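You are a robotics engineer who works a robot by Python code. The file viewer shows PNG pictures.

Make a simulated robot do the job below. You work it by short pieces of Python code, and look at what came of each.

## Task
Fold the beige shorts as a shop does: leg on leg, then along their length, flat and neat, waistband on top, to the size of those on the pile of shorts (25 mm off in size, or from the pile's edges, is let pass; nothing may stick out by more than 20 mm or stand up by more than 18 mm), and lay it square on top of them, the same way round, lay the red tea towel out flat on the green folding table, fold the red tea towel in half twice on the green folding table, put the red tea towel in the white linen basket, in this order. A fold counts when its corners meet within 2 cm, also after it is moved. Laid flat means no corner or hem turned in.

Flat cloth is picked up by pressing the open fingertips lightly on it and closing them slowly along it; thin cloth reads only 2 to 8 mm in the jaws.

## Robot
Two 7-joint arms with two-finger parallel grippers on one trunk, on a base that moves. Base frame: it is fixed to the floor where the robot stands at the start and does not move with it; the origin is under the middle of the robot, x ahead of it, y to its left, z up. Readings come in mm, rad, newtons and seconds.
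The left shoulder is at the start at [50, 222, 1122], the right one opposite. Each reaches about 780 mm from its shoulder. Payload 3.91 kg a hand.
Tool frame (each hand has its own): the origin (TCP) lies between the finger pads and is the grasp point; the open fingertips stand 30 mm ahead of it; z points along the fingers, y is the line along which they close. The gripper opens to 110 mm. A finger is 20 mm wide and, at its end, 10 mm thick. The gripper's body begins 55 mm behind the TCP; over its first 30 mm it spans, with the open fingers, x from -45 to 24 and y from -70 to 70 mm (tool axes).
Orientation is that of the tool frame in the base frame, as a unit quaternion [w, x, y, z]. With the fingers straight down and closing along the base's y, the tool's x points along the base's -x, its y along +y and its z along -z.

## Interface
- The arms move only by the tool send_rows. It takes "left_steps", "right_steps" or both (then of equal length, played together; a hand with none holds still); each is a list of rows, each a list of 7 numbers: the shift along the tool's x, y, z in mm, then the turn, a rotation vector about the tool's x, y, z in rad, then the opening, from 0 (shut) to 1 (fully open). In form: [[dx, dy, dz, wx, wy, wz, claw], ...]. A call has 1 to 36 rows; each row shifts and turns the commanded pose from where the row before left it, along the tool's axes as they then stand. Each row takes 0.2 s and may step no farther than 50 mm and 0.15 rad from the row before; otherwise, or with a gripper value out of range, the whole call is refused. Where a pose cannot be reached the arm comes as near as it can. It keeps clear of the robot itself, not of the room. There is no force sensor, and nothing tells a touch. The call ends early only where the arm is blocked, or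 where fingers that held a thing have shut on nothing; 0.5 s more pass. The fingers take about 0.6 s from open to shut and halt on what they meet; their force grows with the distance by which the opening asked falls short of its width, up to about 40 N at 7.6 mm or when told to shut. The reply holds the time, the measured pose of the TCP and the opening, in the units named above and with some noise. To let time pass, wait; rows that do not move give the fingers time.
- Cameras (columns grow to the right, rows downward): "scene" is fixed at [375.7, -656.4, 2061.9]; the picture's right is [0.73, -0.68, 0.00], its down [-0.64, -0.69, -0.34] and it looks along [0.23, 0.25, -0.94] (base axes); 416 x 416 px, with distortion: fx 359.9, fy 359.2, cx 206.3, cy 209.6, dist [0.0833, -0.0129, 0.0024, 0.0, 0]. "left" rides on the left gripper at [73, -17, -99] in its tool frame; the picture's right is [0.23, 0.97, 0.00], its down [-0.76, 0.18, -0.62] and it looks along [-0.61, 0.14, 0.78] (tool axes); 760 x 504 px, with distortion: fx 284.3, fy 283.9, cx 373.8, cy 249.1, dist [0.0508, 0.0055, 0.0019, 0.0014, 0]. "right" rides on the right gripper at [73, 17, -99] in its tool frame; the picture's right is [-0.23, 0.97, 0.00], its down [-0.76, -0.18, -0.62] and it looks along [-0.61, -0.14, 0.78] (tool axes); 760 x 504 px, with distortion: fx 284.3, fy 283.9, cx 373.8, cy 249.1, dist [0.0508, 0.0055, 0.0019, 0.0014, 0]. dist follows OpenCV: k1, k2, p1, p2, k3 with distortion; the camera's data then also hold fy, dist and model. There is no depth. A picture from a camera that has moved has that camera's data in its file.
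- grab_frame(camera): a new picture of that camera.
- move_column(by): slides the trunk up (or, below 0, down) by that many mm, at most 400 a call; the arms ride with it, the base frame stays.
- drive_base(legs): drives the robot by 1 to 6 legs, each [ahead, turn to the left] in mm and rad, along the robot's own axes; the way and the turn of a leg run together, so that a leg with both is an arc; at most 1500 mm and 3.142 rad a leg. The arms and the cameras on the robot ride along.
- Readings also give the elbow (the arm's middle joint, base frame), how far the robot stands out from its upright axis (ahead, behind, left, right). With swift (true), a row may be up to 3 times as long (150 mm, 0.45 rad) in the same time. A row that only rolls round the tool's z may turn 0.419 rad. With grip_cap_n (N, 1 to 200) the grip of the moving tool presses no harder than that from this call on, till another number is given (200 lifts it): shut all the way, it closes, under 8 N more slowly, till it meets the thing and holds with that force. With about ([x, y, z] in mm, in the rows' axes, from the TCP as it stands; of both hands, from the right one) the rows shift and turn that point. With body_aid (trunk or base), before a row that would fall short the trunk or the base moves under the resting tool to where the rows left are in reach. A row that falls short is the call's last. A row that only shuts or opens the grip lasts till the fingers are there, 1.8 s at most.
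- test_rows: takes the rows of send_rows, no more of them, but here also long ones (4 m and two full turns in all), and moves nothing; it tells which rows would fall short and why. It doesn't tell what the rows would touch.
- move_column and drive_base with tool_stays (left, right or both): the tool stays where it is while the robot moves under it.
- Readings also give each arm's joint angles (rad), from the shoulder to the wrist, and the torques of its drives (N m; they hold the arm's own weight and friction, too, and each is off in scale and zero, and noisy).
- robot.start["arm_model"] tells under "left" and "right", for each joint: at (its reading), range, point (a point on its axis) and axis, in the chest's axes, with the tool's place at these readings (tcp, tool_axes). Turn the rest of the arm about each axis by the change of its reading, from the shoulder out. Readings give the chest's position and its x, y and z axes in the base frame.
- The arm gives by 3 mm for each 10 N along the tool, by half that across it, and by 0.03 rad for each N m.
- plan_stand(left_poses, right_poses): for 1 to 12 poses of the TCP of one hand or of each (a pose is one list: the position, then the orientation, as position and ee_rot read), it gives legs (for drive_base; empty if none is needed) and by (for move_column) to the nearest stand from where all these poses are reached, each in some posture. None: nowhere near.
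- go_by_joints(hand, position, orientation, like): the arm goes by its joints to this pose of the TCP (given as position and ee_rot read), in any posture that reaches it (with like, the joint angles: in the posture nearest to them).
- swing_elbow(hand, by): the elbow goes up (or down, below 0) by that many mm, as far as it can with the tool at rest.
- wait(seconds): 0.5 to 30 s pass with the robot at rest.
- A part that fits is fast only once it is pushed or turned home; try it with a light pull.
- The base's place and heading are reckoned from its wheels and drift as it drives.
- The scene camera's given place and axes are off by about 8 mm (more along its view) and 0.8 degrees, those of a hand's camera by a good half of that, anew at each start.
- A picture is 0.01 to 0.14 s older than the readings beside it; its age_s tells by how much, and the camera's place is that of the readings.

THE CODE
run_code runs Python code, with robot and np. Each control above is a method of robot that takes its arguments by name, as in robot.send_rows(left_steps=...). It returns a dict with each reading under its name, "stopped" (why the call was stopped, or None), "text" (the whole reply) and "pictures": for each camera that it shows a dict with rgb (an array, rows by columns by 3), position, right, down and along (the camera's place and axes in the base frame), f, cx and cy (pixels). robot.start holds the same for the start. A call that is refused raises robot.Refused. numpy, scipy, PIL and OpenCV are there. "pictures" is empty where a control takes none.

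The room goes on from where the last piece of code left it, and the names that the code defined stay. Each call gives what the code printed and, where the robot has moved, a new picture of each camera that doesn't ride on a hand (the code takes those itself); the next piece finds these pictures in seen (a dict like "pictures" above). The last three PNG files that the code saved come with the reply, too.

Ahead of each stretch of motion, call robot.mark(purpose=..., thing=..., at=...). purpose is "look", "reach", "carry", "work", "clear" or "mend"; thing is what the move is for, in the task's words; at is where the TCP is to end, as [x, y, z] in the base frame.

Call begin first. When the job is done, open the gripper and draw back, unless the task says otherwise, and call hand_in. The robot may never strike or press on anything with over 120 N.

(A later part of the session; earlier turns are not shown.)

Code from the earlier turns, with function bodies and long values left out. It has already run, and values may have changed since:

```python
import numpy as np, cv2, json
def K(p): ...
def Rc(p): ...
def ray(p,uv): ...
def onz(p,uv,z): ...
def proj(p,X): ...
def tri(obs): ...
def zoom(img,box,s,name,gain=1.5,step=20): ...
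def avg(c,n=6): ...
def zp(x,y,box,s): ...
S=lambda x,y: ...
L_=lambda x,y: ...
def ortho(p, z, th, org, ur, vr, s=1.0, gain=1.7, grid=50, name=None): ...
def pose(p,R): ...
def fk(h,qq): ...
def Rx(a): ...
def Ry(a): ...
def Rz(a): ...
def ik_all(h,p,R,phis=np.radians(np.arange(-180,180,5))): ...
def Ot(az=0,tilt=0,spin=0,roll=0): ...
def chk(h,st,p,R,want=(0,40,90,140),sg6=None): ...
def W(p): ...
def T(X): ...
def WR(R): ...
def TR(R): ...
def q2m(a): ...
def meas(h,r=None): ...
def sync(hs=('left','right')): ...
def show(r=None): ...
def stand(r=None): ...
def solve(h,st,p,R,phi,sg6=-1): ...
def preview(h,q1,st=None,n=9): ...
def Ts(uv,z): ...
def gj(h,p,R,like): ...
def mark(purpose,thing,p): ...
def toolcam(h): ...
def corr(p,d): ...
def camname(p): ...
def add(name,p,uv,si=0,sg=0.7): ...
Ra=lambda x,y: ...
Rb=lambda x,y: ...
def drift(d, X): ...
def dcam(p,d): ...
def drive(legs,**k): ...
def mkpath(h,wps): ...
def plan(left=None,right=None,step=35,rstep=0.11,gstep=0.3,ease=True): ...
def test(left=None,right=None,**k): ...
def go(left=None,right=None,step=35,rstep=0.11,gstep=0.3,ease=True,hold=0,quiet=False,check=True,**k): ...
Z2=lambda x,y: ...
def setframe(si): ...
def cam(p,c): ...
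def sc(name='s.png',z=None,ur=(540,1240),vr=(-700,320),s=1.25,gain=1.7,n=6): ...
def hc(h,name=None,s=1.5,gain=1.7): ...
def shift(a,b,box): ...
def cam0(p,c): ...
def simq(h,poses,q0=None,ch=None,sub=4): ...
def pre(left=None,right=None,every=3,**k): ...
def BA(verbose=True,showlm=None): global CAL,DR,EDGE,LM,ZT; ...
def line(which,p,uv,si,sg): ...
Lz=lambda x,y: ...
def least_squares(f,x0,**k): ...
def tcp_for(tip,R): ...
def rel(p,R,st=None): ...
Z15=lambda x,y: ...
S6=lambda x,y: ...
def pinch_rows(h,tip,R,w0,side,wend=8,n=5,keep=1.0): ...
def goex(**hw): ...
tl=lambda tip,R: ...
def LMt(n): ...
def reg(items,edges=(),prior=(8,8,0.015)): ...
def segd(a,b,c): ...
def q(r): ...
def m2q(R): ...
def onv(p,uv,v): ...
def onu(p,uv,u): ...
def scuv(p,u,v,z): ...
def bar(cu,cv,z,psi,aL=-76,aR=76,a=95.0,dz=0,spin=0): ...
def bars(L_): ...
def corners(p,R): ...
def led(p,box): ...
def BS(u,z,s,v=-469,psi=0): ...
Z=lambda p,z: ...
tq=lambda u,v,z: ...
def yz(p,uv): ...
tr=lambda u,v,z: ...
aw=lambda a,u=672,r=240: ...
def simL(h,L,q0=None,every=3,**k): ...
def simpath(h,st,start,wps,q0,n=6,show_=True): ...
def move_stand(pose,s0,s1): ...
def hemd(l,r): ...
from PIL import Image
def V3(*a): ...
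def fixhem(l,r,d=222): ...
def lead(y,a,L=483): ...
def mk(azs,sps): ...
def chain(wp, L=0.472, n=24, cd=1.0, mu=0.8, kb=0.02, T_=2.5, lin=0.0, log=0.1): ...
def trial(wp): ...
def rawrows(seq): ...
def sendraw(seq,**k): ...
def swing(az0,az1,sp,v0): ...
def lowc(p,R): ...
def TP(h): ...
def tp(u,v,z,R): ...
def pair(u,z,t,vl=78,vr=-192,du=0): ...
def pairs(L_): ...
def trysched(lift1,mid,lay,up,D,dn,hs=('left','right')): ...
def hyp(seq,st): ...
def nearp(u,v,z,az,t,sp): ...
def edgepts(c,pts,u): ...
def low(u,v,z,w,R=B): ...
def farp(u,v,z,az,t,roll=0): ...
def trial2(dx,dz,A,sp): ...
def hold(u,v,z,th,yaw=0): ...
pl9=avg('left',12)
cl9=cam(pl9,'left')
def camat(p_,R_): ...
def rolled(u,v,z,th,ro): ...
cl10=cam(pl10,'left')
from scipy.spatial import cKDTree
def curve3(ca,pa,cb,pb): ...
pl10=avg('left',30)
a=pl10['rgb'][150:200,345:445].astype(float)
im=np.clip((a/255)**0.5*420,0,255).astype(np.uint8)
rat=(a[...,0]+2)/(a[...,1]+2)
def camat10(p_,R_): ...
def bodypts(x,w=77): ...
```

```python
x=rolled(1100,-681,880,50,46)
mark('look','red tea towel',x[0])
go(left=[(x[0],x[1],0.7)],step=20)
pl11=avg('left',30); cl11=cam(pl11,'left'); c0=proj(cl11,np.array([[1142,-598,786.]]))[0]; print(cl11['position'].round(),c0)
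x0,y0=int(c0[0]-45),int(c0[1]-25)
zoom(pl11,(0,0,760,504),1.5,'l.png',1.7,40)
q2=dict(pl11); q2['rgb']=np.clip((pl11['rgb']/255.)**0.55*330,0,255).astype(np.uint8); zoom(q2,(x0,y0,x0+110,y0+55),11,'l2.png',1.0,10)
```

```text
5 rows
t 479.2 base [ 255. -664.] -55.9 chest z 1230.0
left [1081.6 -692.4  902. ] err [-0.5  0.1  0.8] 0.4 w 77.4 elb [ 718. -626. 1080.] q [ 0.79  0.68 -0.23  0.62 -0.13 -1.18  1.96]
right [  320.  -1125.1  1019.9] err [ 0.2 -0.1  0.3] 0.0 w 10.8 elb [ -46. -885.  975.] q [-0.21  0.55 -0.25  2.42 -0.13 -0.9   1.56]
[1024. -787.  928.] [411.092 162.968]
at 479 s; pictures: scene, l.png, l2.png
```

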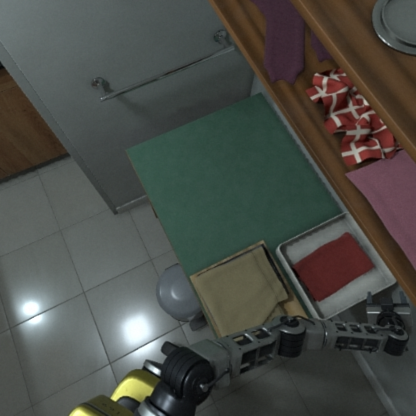

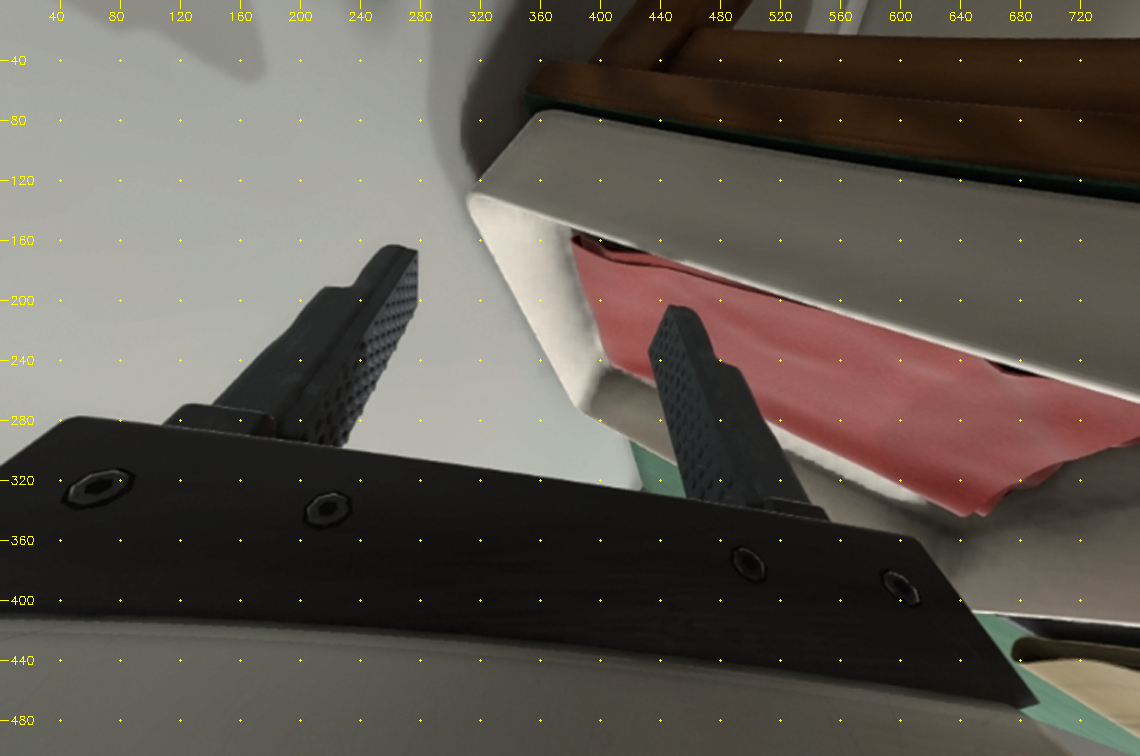

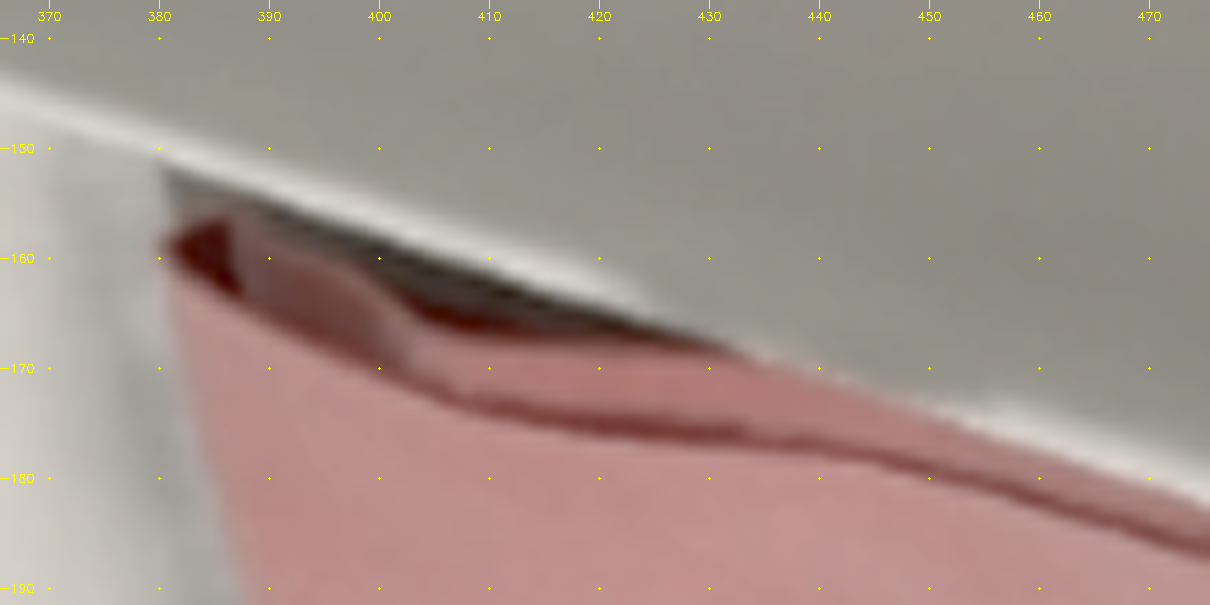

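```python
a=avg('left',60)['rgb'][150:178,378:434].astype(float)
rat=(a[...,0]+1)/(a[...,1]+1)
print(np.round(rat[11:20,20:46],1))
im=np.clip((a/255)**0.5*520,0,255).astype(np.uint8); Image.fromarray(im).resize((1232,616),Image.BICUBIC).save('l2.png')
for uv in ((401,163.5),(404,164.5),(408,165.5),(412,166.5),(420,167),(428,167.5),(395,160),(388,157)): print(uv,[onz(cl11,uv,z).round().tolist() for z in (783,788,793)])
print('top crease',tri([(cl9,(141.5,27.5)),(cl11,(381,158.5))]))
```

```text
[[1.7 1.9 1.6 1.4 1.3 1.3 1.3 1.2 1.2 1.2 1.1 1.1 1.  1.  1.  1.  1.  1.
  1.  1.  1.  1.  1.  1.  1.  1. ]
 [1.7 1.7 2.  2.  1.6 1.6 1.4 1.4 1.4 1.3 1.3 1.3 1.2 1.1 1.1 1.  1.  1.
  1.  1.  1.  1.  1.  1.  1.  1. ]
 [1.9 1.7 1.8 2.2 2.7 2.2 1.8 1.6 1.5 1.5 1.4 1.4 1.5 1.7 1.6 1.2 1.1 1.1
  1.  1.  1.  1.  1.  1.  1.  1. ]
 [2.1 1.9 1.8 1.8 2.2 3.8 3.2 2.6 2.2 2.  1.9 1.8 1.6 1.6 1.6 1.5 1.5 1.4
  1.2 1.1 1.1 1.1 1.1 1.  1.  1. ]
 [2.3 2.  1.8 1.7 1.8 2.3 5.7 6.  6.  4.3 3.2 2.6 2.6 2.3 2.  1.7 1.7 1.7
  1.6 1.6 1.4 1.3 1.2 1.1 1.1 1.1]
 [2.2 2.1 1.9 1.8 1.7 1.8 2.1 2.5 3.7 6.  8.  7.5 5.  5.  3.8 2.8 2.1 1.9
  1.9 1.9 1.8 2.  2.2 2.4 1.6 1.4]
 [2.2 2.1 1.9 1.8 1.7 1.7 1.7 1.8 1.9 2.1 2.5 2.7 2.9 3.4 3.2 3.1 3.  3.
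  2.7 2.4 2.3 2.4 2.4 2.6 2.7 3. ]
 [2.4 2.3 2.1 1.9 1.8 1.7 1.6 1.7 1.7 1.8 1.8 1.9 2.  2.  2.2 2.1 2.1 2.
  2.  2.  2.  2.1 2.  2.  2.2 2.3]
 [2.3 2.5 2.3 2.1 1.9 1.7 1.6 1.7 1.7 1.7 1.7 1.8 1.8 1.8 1.8 1.9 1.8 1.8
  1.8 1.8 1.9 1.9 1.9 2.  2.  2. ]]
(401, 163.5) [[1156.0, -589.0, 783.0], [1152.0, -596.0, 788.0], [1147.0, -603.0, 793.0]]
(404, 164.5) [[1153.0, -589.0, 783.0], [1149.0, -596.0, 788.0], [1144.0, -602.0, 793.0]]
(408, 165.5) [[1149.0, -589.0, 783.0], [1144.0, -596.0, 788.0], [1140.0, -603.0, 793.0]]
(412, 166.5) [[1144.0, -590.0, 783.0], [1140.0, -596.0, 788.0], [1136.0, -603.0, 793.0]]
(420, 167) [[1136.0, -592.0, 783.0], [1132.0, -599.0, 788.0], [1128.0, -606.0, 793.0]]
(428, 167.5) [[1127.0, -595.0, 783.0], [1124.0, -602.0, 788.0], [1120.0, -608.0, 793.0]]
(395, 160) [[1163.0, -591.0, 783.0], [1158.0, -598.0, 788.0], [1153.0, -605.0, 793.0]]
(388, 157) [[1170.0, -592.0, 783.0], [1165.0, -599.0, 788.0], [1160.0, -606.0, 793.0]]
top crease (array([1168.123, -601.73 ,  793.467]), [0.5, 0.5])
at 479 s; pictures: l2.png
```

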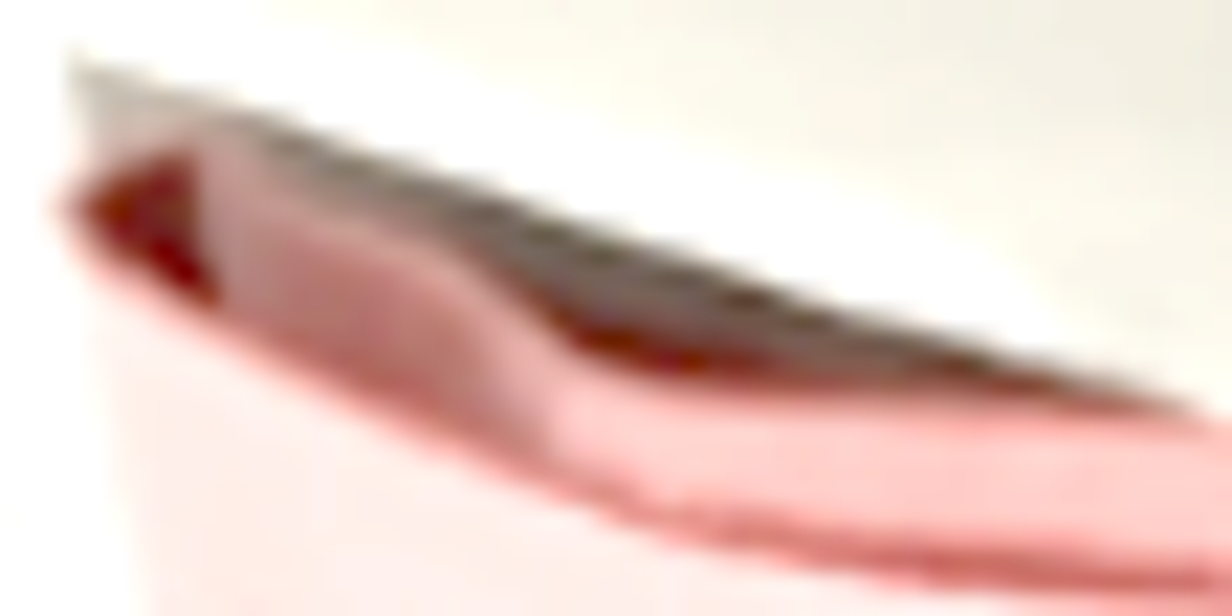

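```python
import inspect
from PIL import Image
r1=robot.grab_frame(camera='left'); r2=robot.grab_frame(camera='scene')
Image.fromarray(r1['pictures']['left']['rgb']).resize((1520,1008),Image.LANCZOS).save('l_now.png')
Image.fromarray(r2['pictures']['scene']['rgb']).resize((1248,1248),Image.LANCZOS).save('s_now.png')
print(r2['text'][:1500])
```

```text
taken
at 479 s; pictures: l_now.png, s_now.png
```

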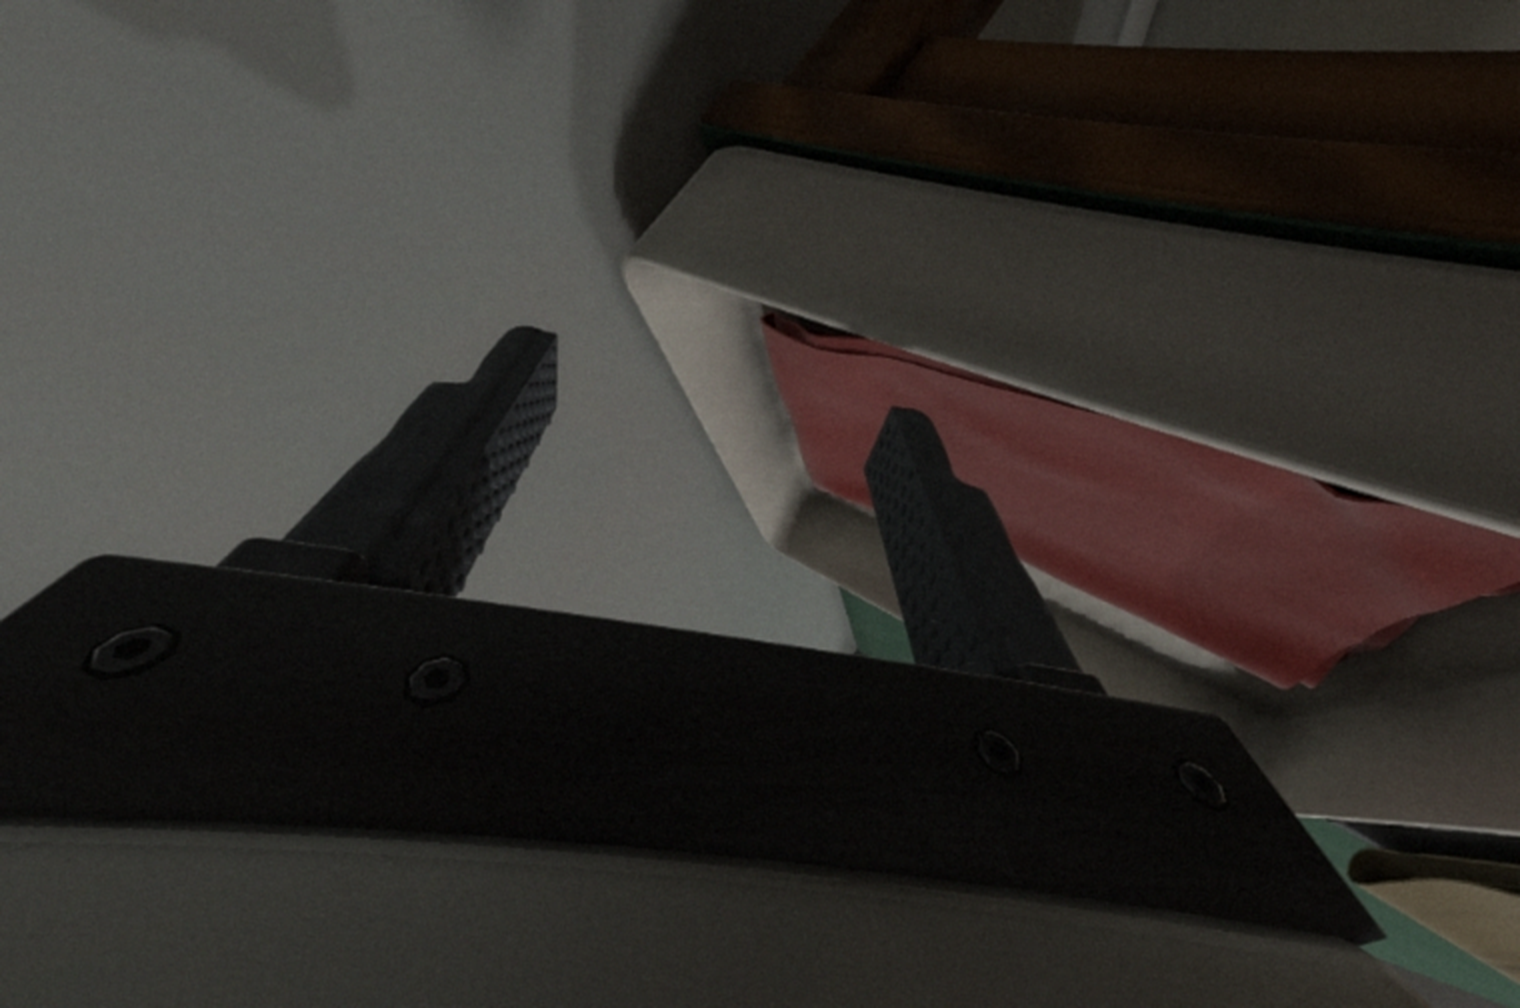

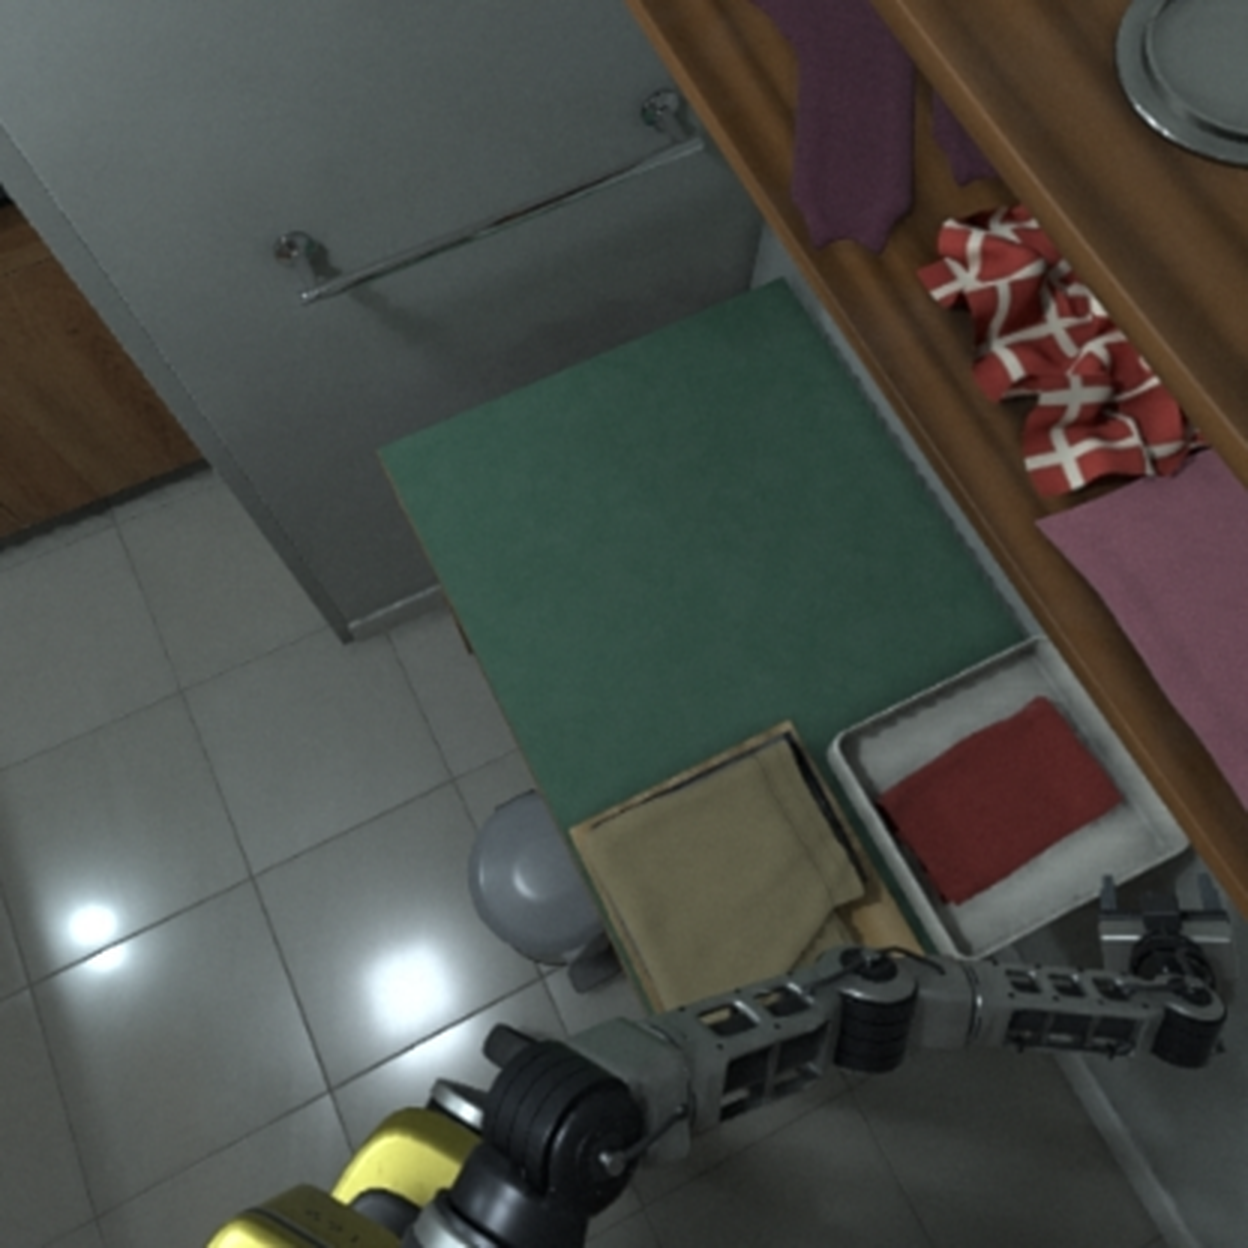

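```python
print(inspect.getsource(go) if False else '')
a_=avg('left',12)
print(type(a_), a_.keys() if isinstance(a_,dict) else getattr(a_,'shape',None))
img_=a_['rgb'] if isinstance(a_,dict) else a_
zoom(img_,(365,135,505,215),10,'z_corner.png',gain=2.6,step=10)
print(TP('left')); print(TP('right'))
p_,R_,g_=hold(900,-820,1000,50,-25)
print(p_,R_)
try:
    print(pre(left=[(p_,R_,1.0)]))
except Exception as e:
    print('ERR',e)
```

```text
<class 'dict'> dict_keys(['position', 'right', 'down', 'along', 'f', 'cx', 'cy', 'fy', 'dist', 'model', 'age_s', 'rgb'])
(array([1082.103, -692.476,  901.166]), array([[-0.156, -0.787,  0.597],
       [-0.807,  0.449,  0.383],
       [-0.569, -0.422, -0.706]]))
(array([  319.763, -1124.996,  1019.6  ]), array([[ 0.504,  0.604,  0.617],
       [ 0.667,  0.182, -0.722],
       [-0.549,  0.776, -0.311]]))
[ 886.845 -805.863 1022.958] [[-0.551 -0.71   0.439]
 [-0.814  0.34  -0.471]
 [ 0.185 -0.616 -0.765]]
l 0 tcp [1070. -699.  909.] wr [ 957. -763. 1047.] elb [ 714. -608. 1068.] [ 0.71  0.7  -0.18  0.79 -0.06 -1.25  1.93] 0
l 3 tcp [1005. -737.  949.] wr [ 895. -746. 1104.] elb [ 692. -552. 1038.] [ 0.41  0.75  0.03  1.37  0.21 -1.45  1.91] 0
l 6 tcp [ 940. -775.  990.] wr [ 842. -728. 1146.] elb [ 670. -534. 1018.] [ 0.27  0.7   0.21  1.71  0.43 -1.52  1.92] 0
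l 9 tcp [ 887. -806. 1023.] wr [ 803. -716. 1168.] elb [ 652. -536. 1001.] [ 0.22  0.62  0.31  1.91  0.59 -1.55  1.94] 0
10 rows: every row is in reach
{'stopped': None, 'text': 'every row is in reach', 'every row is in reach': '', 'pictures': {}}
at 479 s; pictures: scene, z_corner.png
```

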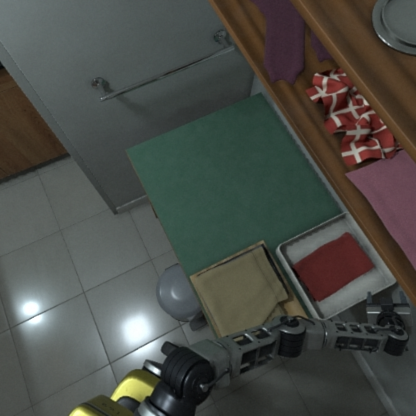

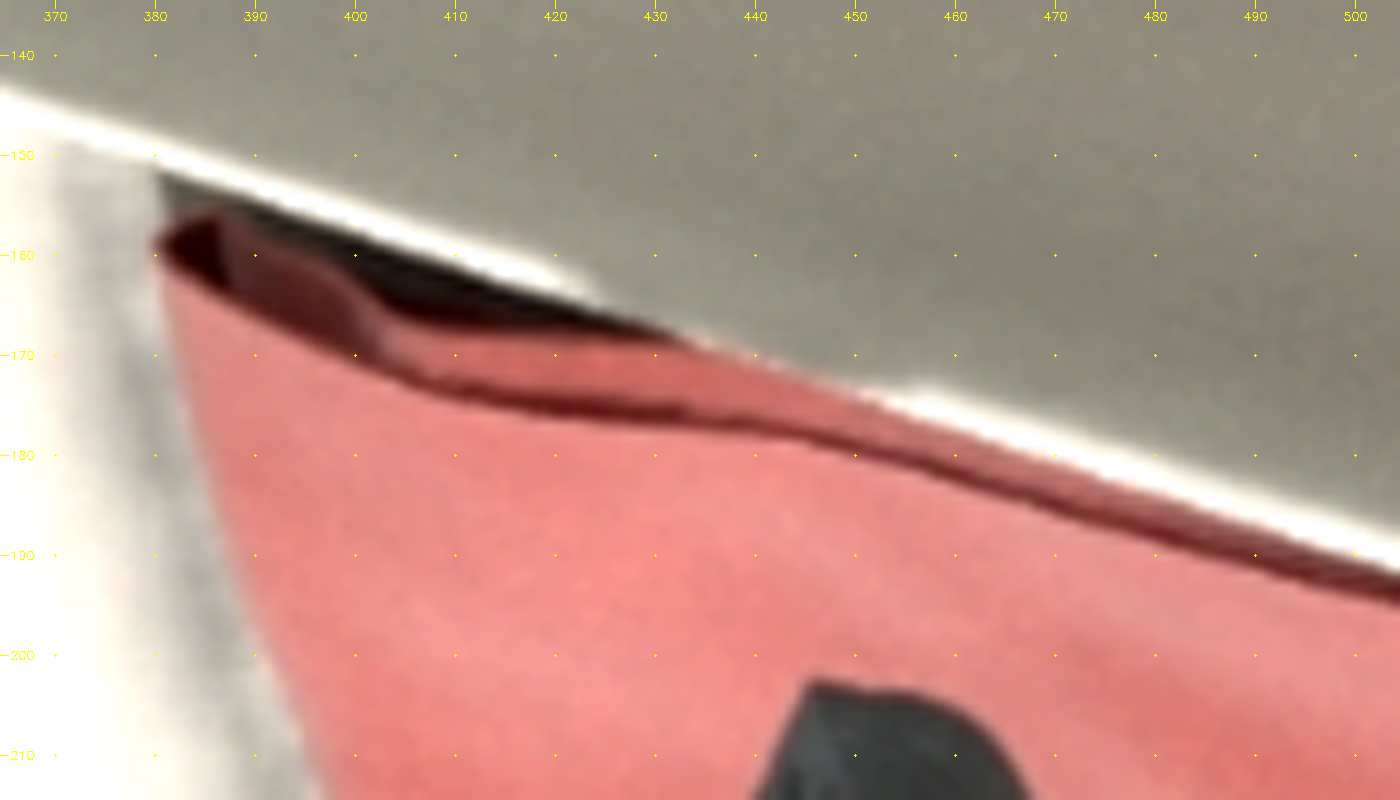

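```python
a_=avg('left',40)
img_=np.asarray(a_['rgb'],float)
import cv2
c_=img_[145:185,374:440]
g_=np.clip((c_/70.0),0,1)**0.55*255
Image.fromarray(cv2.resize(g_.astype(np.uint8),None,fx=20,fy=20,interpolation=cv2.INTER_CUBIC)).save('z_gap.png')
red_=(c_[...,0]-c_[...,1])/(c_[...,0]+c_[...,1]+4)
Image.fromarray(cv2.resize(np.clip(red_*400,0,255).astype(np.uint8),None,fx=20,fy=20,interpolation=cv2.INTER_CUBIC)).save('z_red.png')
for uv in [(380,159),(386,156),(390,159),(396,161),(400,164),(404,166.5),(420,168),(432,169)]:
    print(uv,[np.round(onz(a_,uv,z),0) for z in (783,790,797)])
```

```text
(380, 159) [array([ 968., -906.,  783.]), array([ 958., -912.,  790.]), array([ 949., -919.,  797.])]
(386, 156) [array([ 957., -910.,  783.]), array([ 948., -916.,  790.]), array([ 939., -923.,  797.])]
(390, 159) [array([ 954., -906.,  783.]), array([ 945., -913.,  790.]), array([ 936., -920.,  797.])]
(396, 161) [array([ 947., -904.,  783.]), array([ 939., -911.,  790.]), array([ 930., -918.,  797.])]
(400, 164) [array([ 944., -900.,  783.]), array([ 936., -907.,  790.]), array([ 927., -914.,  797.])]
(404, 166.5) [array([ 941., -897.,  783.]), array([ 932., -905.,  790.]), array([ 924., -912.,  797.])]
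(420, 168) [array([ 922., -897.,  783.]), array([ 914., -904.,  790.]), array([ 906., -911.,  797.])]
(432, 169) [array([ 909., -896.,  783.]), array([ 901., -904.,  790.]), array([ 894., -911.,  797.])]
at 479 s; pictures: z_gap.png, z_red.png
```

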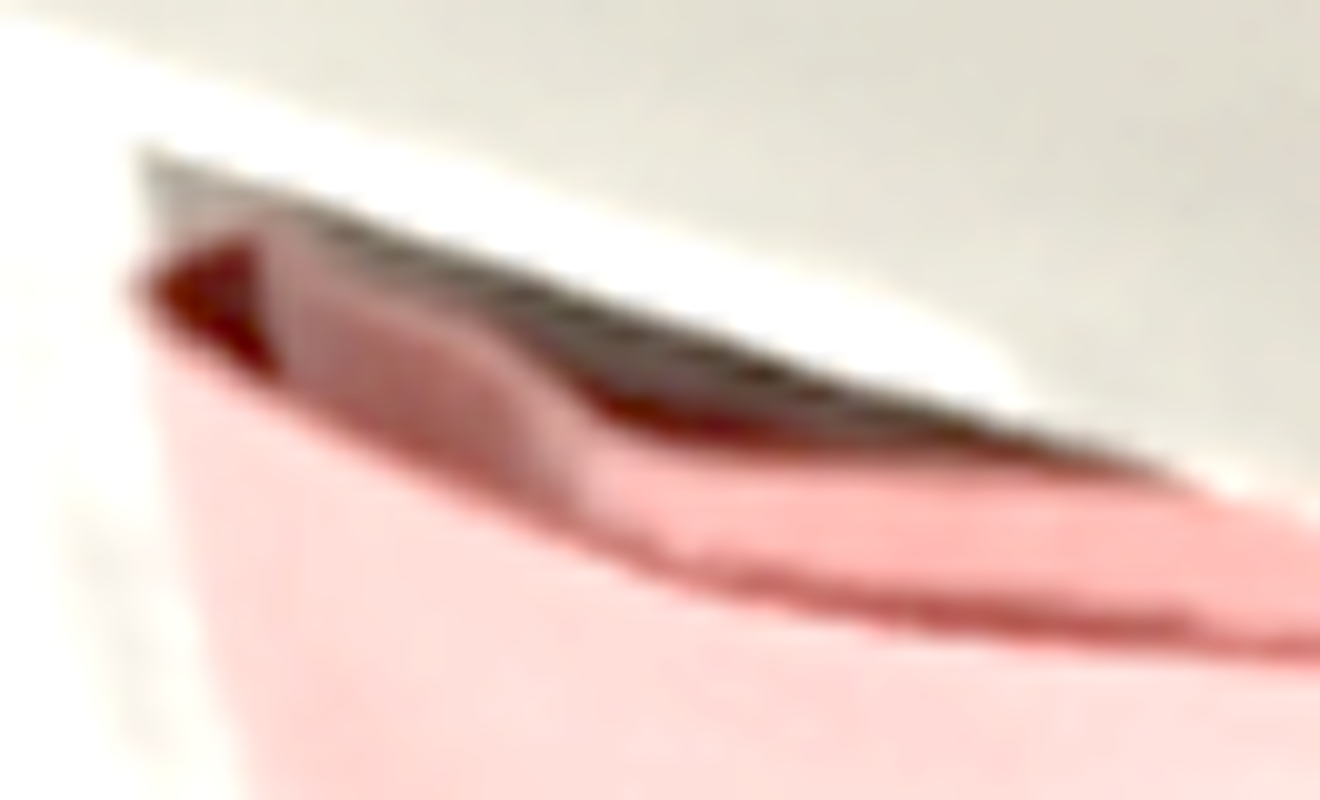

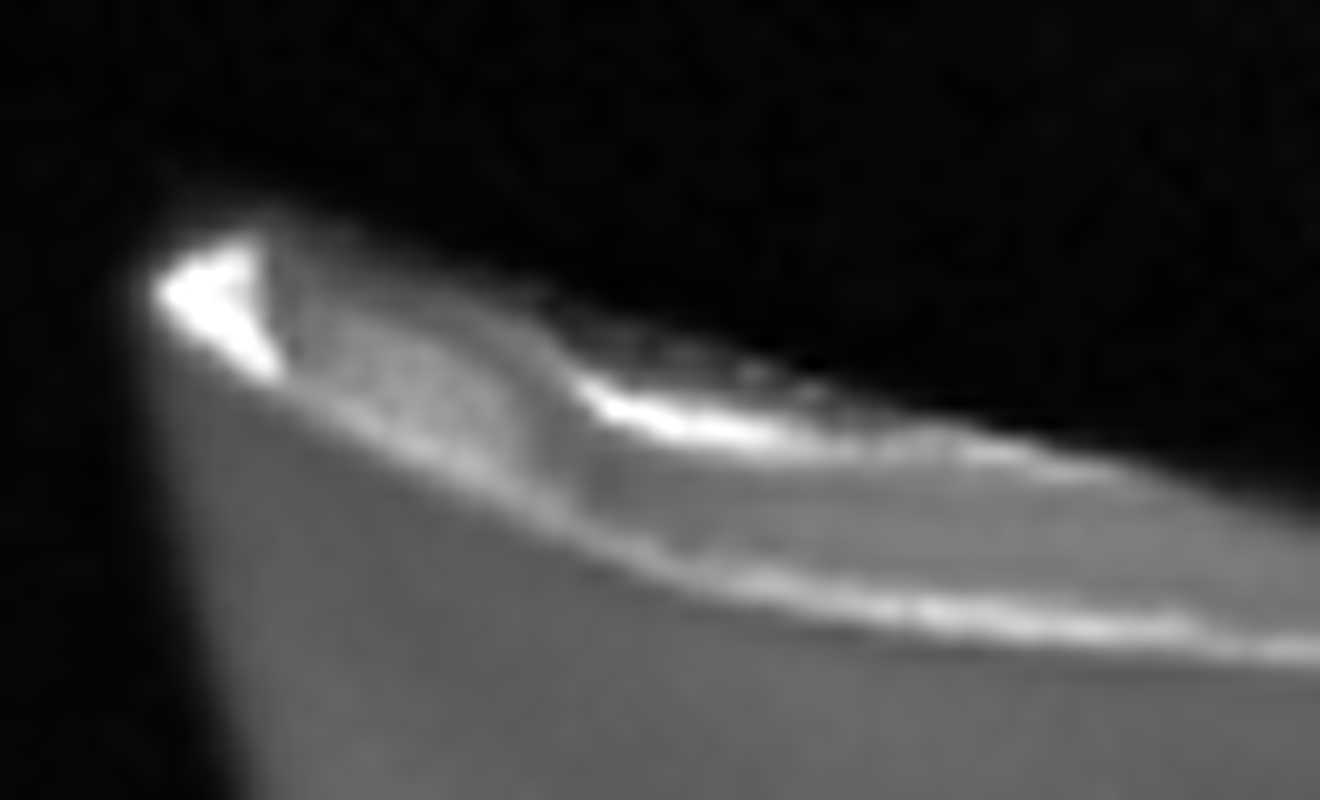

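```python
for args in [(780,-900,1000,50,-25),(760,-930,1000,50,-40),(760,-930,1000,55,-50)]:
    p_,R_,g_=hold(*args)
    print(args)
    try:
        pre(left=[(p_,R_,1.0)],right=[(None,None,1.0)])
    except Exception as e:
        print('ERR',e)
```

```text
(780, -900, 1000, 50, -25)
l 0 tcp [1068. -701.  907.] wr [ 954. -767. 1044.] elb [ 713. -610. 1067.] [ 0.71  0.69 -0.19  0.79 -0.08 -1.26  1.95] 0
l 3 tcp [ 989. -750.  937.] wr [ 877. -775. 1089.] elb [ 687. -565. 1031.] [ 0.43  0.7  -0.04  1.38  0.1  -1.51  1.98] 0
l 6 tcp [ 910. -798.  968.] wr [ 804. -781. 1125.] elb [ 663. -558. 1008.] [ 0.32  0.63  0.03  1.74  0.21 -1.63  2.05] 0
l 9 tcp [ 831. -846.  998.] wr [ 736. -789. 1152.] elb [ 639. -572.  988.] [ 0.29  0.52  0.03  1.99  0.26 -1.7   2.13] 0
l 12 tcp [ 767. -886. 1023.] wr [ 683. -796. 1168.] elb [ 618. -593.  974.] [ 0.29  0.41 -0.02  2.15  0.27 -1.72  2.2 ] 0
r 0 tcp [  320. -1125.  1020.] wr [ 202. -988. 1079.] elb [ -47. -886.  976.] [-0.21  0.55 -0.24  2.42 -0.13 -0.89  1.56] 0
r 3 tcp [  320. -1125.  1020.] wr [ 202. -988. 1079.] elb [ -47. -886.  976.] [-0.21  0.55 -0.24  2.42 -0.13 -0.89  1.56] 0
r 6 tcp [  320. -1125.  1020.] wr [ 202. -988. 1079.] elb [ -47. -886.  976.] [-0.21  0.55 -0.24  2.42 -0.13 -0.89  1.56] 0
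r 9 tcp [  320. -1125.  1020.] wr [ 202. -988. 1079.] elb [ -47. -886.  976.] [-0.21  0.55 -0.24  2.42 -0.13 -0.89  1.56] 0
r 12 tcp [  320. -1125.  1020.] wr [ 202. -988. 1079.] elb [ -47. -886.  976.] [-0.21  0.55 -0.24  2.42 -0.13 -0.89  1.56] 0
13 rows: every row is in reach
(760, -930, 1000, 50, -40)
l 0 tcp [1067. -703.  907.] wr [ 953. -767. 1045.] elb [ 713. -609. 1066.] [ 0.7   0.69 -0.19  0.8  -0.07 -1.26  1.93] 0
l 3 tcp [ 984. -758.  937.] wr [ 874. -775. 1091.] elb [ 687. -564. 1031.] [ 0.43  0.7  -0.05  1.39  0.14 -1.5   1.92] 0
l 6 tcp [ 901. -813.  968.] wr [ 803. -783. 1128.] elb [ 665. -558. 1010.] [ 0.33  0.64  0.02  1.74  0.29 -1.61  1.94] 0
l 9 tcp [ 819. -868.  998.] wr [ 740. -793. 1154.] elb [ 644. -575.  991.] [ 0.31  0.53  0.02  1.97  0.39 -1.66  1.98] 0
l 12 tcp [ 751. -913. 1023.] wr [ 694. -805. 1168.] elb [ 625. -598.  979.] [ 0.33  0.42 -0.03  2.09  0.45 -1.66  2.02] 0
r 0 tcp [  320. -1125.  1020.] wr [ 202. -988. 1079.] elb [ -47. -886.  976.] [-0.21  0.55 -0.24  2.42 -0.13 -0.89  1.56] 0
r 3 tcp [  320. -1125.  1020.] wr [ 202. -988. 1079.] elb [ -47. -886.  976.] [-0.21  0.55 -0.24  2.42 -0.13 -0.89  1.56] 0
r 6 tcp [  320. -1125.  1020.] wr [ 202. -988. 1079.] elb [ -47. -886.  976.] [-0.21  0.55 -0.24  2.42 -0.13 -0.89  1.56] 0
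r 9 tcp [  320. -1125.  1020.] wr [ 202. -988. 1079.] elb [ -47. -886.  976.] [-0.21  0.55 -0.24  2.42 -0.13 -0.89  1.56] 0
r 12 tcp [  320. -1125.  1020.] wr [ 202. -988. 1079.] elb [ -47. -886.  976.] [-0.21  0.55 -0.24  2.42 -0.13 -0.89  1.56] 0
13 rows: every row is in reach
(760, -930, 1000, 55, -50)
l 0 tcp [1067. -703.  907.] wr [ 954. -767. 1045.] elb [ 713. -609. 1067.] [ 0.71  0.69 -0.19  0.79 -0.07 -1.26  1.92] 0
l 3 tcp [ 985. -758.  938.] wr [ 880. -774. 1095.] elb [ 690. -565. 1035.] [ 0.45  0.71 -0.05  1.37  0.18 -1.51  1.85] 0
l 6 tcp [ 904. -813.  968.] wr [ 817. -781. 1135.] elb [ 672. -561. 1016.] [ 0.36  0.65  0.03  1.7   0.37 -1.64  1.83] 0
l 9 tcp [ 822. -868.  999.] wr [ 764. -792. 1163.] elb [ 655. -580. 1000.] [ 0.36  0.55  0.04  1.9   0.53 -1.71  1.84] 0
l 12 tcp [ 755. -913. 1024.] wr [ 726. -807. 1179.] elb [ 639. -607.  990.] [ 0.39  0.44  0.01  2.    0.63 -1.73  1.85] 0
r 0 tcp [  320. -1125.  1020.] wr [ 202. -988. 1079.] elb [ -47. -886.  976.] [-0.21  0.55 -0.24  2.42 -0.13 -0.89  1.56] 0
r 3 tcp [  320. -1125.  1020.] wr [ 202. -988. 1079.] elb [ -47. -886.  976.] [-0.21  0.55 -0.24  2.42 -0.13 -0.89  1.56] 0
r 6 tcp [  320. -1125.  1020.] wr [ 202. -988. 1079.] elb [ -47. -886.  976.] [-0.21  0.55 -0.24  2.42 -0.13 -0.89  1.56] 0
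r 9 tcp [  320. -1125.  1020.] wr [ 202. -988. 1079.] elb [ -47. -886.  976.] [-0.21  0.55 -0.24  2.42 -0.13 -0.89  1.56] 0
r 12 tcp [  320. -1125.  1020.] wr [ 202. -988. 1079.] elb [ -47. -886.  976.] [-0.21  0.55 -0.24  2.42 -0.13 -0.89  1.56] 0
13 rows: every row is in reach
at 479 s; pictures: scene
```

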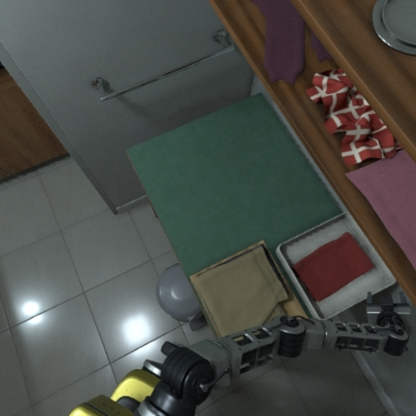

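```python
p_,R_,g_=hold(830,-870,1030,55,-40)
pre(left=[(p_,R_,1.0)],every=4)
mark('clear','red tea towel',p_)
r_=go(left=[(p_,R_,1.0)],right=[(None,None,1.0)])
try:
    show(r_)
except Exception as e:
    print('show err',e)
s_=avg('scene',10)
Image.fromarray(np.clip(np.asarray(s_['rgb'],float)*1.4,0,255).astype(np.uint8)).resize((1248,1248),Image.LANCZOS).save('s_final.png')
sc('s_top.png',z=840,ur=(540,1240),vr=(-720,-280),s=2.0)
```

```text
l 0 tcp [1068. -701.  910.] wr [ 955. -765. 1049.] elb [ 713. -607. 1067.] [ 0.7   0.7  -0.18  0.81 -0.06 -1.27  1.92] 0
l 4 tcp [ 964. -766.  971.] wr [ 866. -757. 1133.] elb [ 688. -553. 1034.] [ 0.4   0.73  0.05  1.53  0.31 -1.58  1.83] 0
l 8 tcp [ 860. -831. 1032.] wr [ 797. -753. 1194.] elb [ 670. -567. 1013.] [ 0.37  0.62  0.18  1.89  0.6  -1.75  1.84] 0
l 10 tcp [ 823. -854. 1054.] wr [ 775. -755. 1209.] elb [ 663. -582. 1007.] [ 0.4   0.56  0.2   1.97  0.69 -1.79  1.87] 0
11 rows: every row is in reach
11 rows
t 481.9 base [ 255. -664.] -55.9 chest z 1230.2
left [ 822.1 -853.9 1055.2] err [-0.5  0.4  0.8] 0.2 w 108.5 elb [ 667. -575. 1011.] q [ 0.39  0.6   0.18  1.97  0.72 -1.77  1.9 ]
right [  320.1 -1125.2  1019.9] err [ 0.4 -0.2  0.3] 0.2 w 109.6 elb [ -46. -885.  975.] q [-0.21  0.55 -0.25  2.42 -0.13 -0.9   1.56]
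t 481.9 base [ 255. -664.] -55.9 chest z 1230.2
left [ 822.1 -853.9 1055.2] err [-0.5  0.4  0.8] 0.2 w 108.5 elb [ 667. -575. 1011.] q [ 0.39  0.6   0.18  1.97  0.72 -1.77  1.9 ]
right [  320.1 -1125.2  1019.9] err [ 0.4 -0.2  0.3] 0.2 w 109.6 elb [ -46. -885.  975.] q [-0.21  0.55 -0.25  2.42 -0.13 -0.9   1.56]
at 482 s; pictures: scene, s_final.png, s_top.png
```

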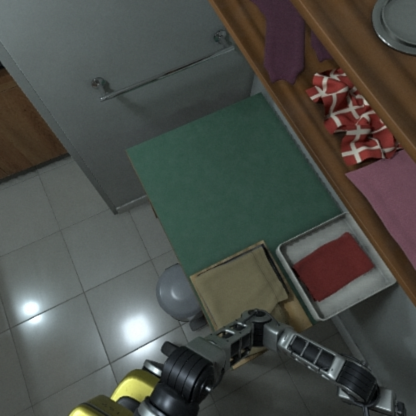

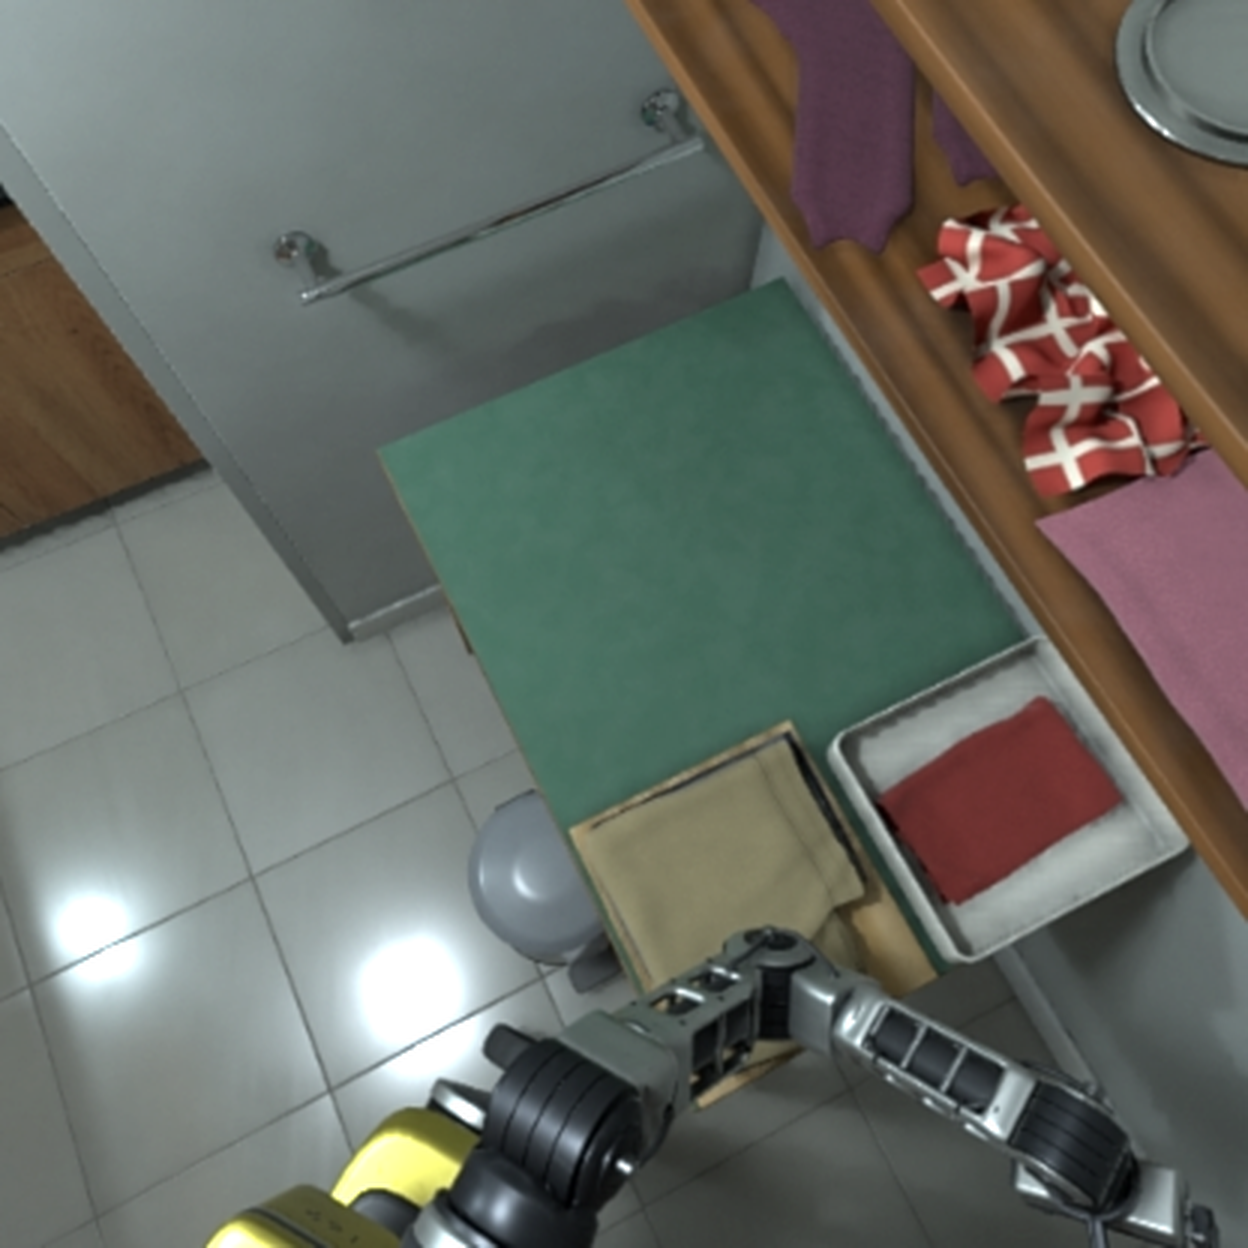

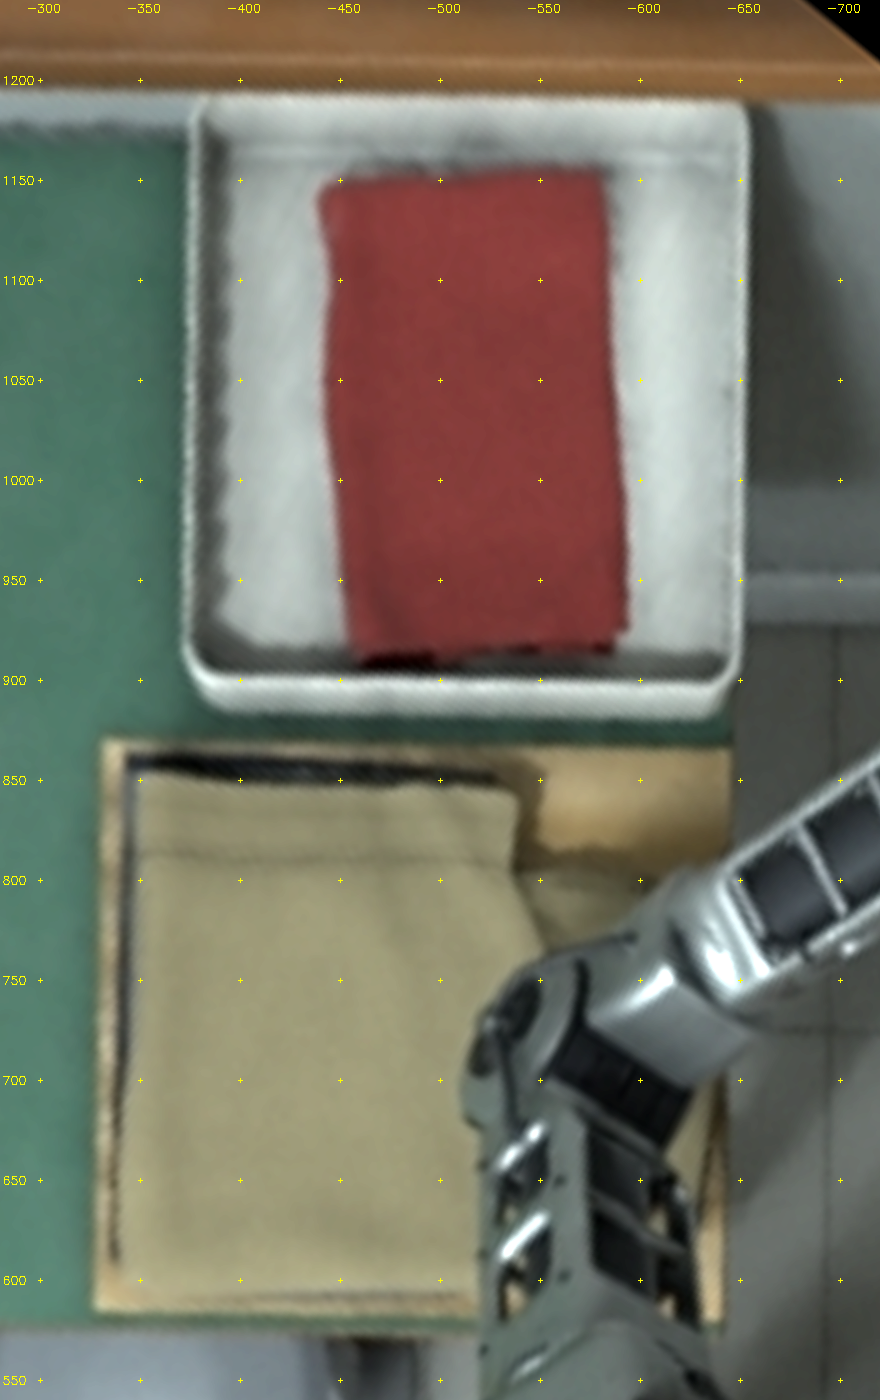

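Request:
hand_in()

```text
Handed in.
```

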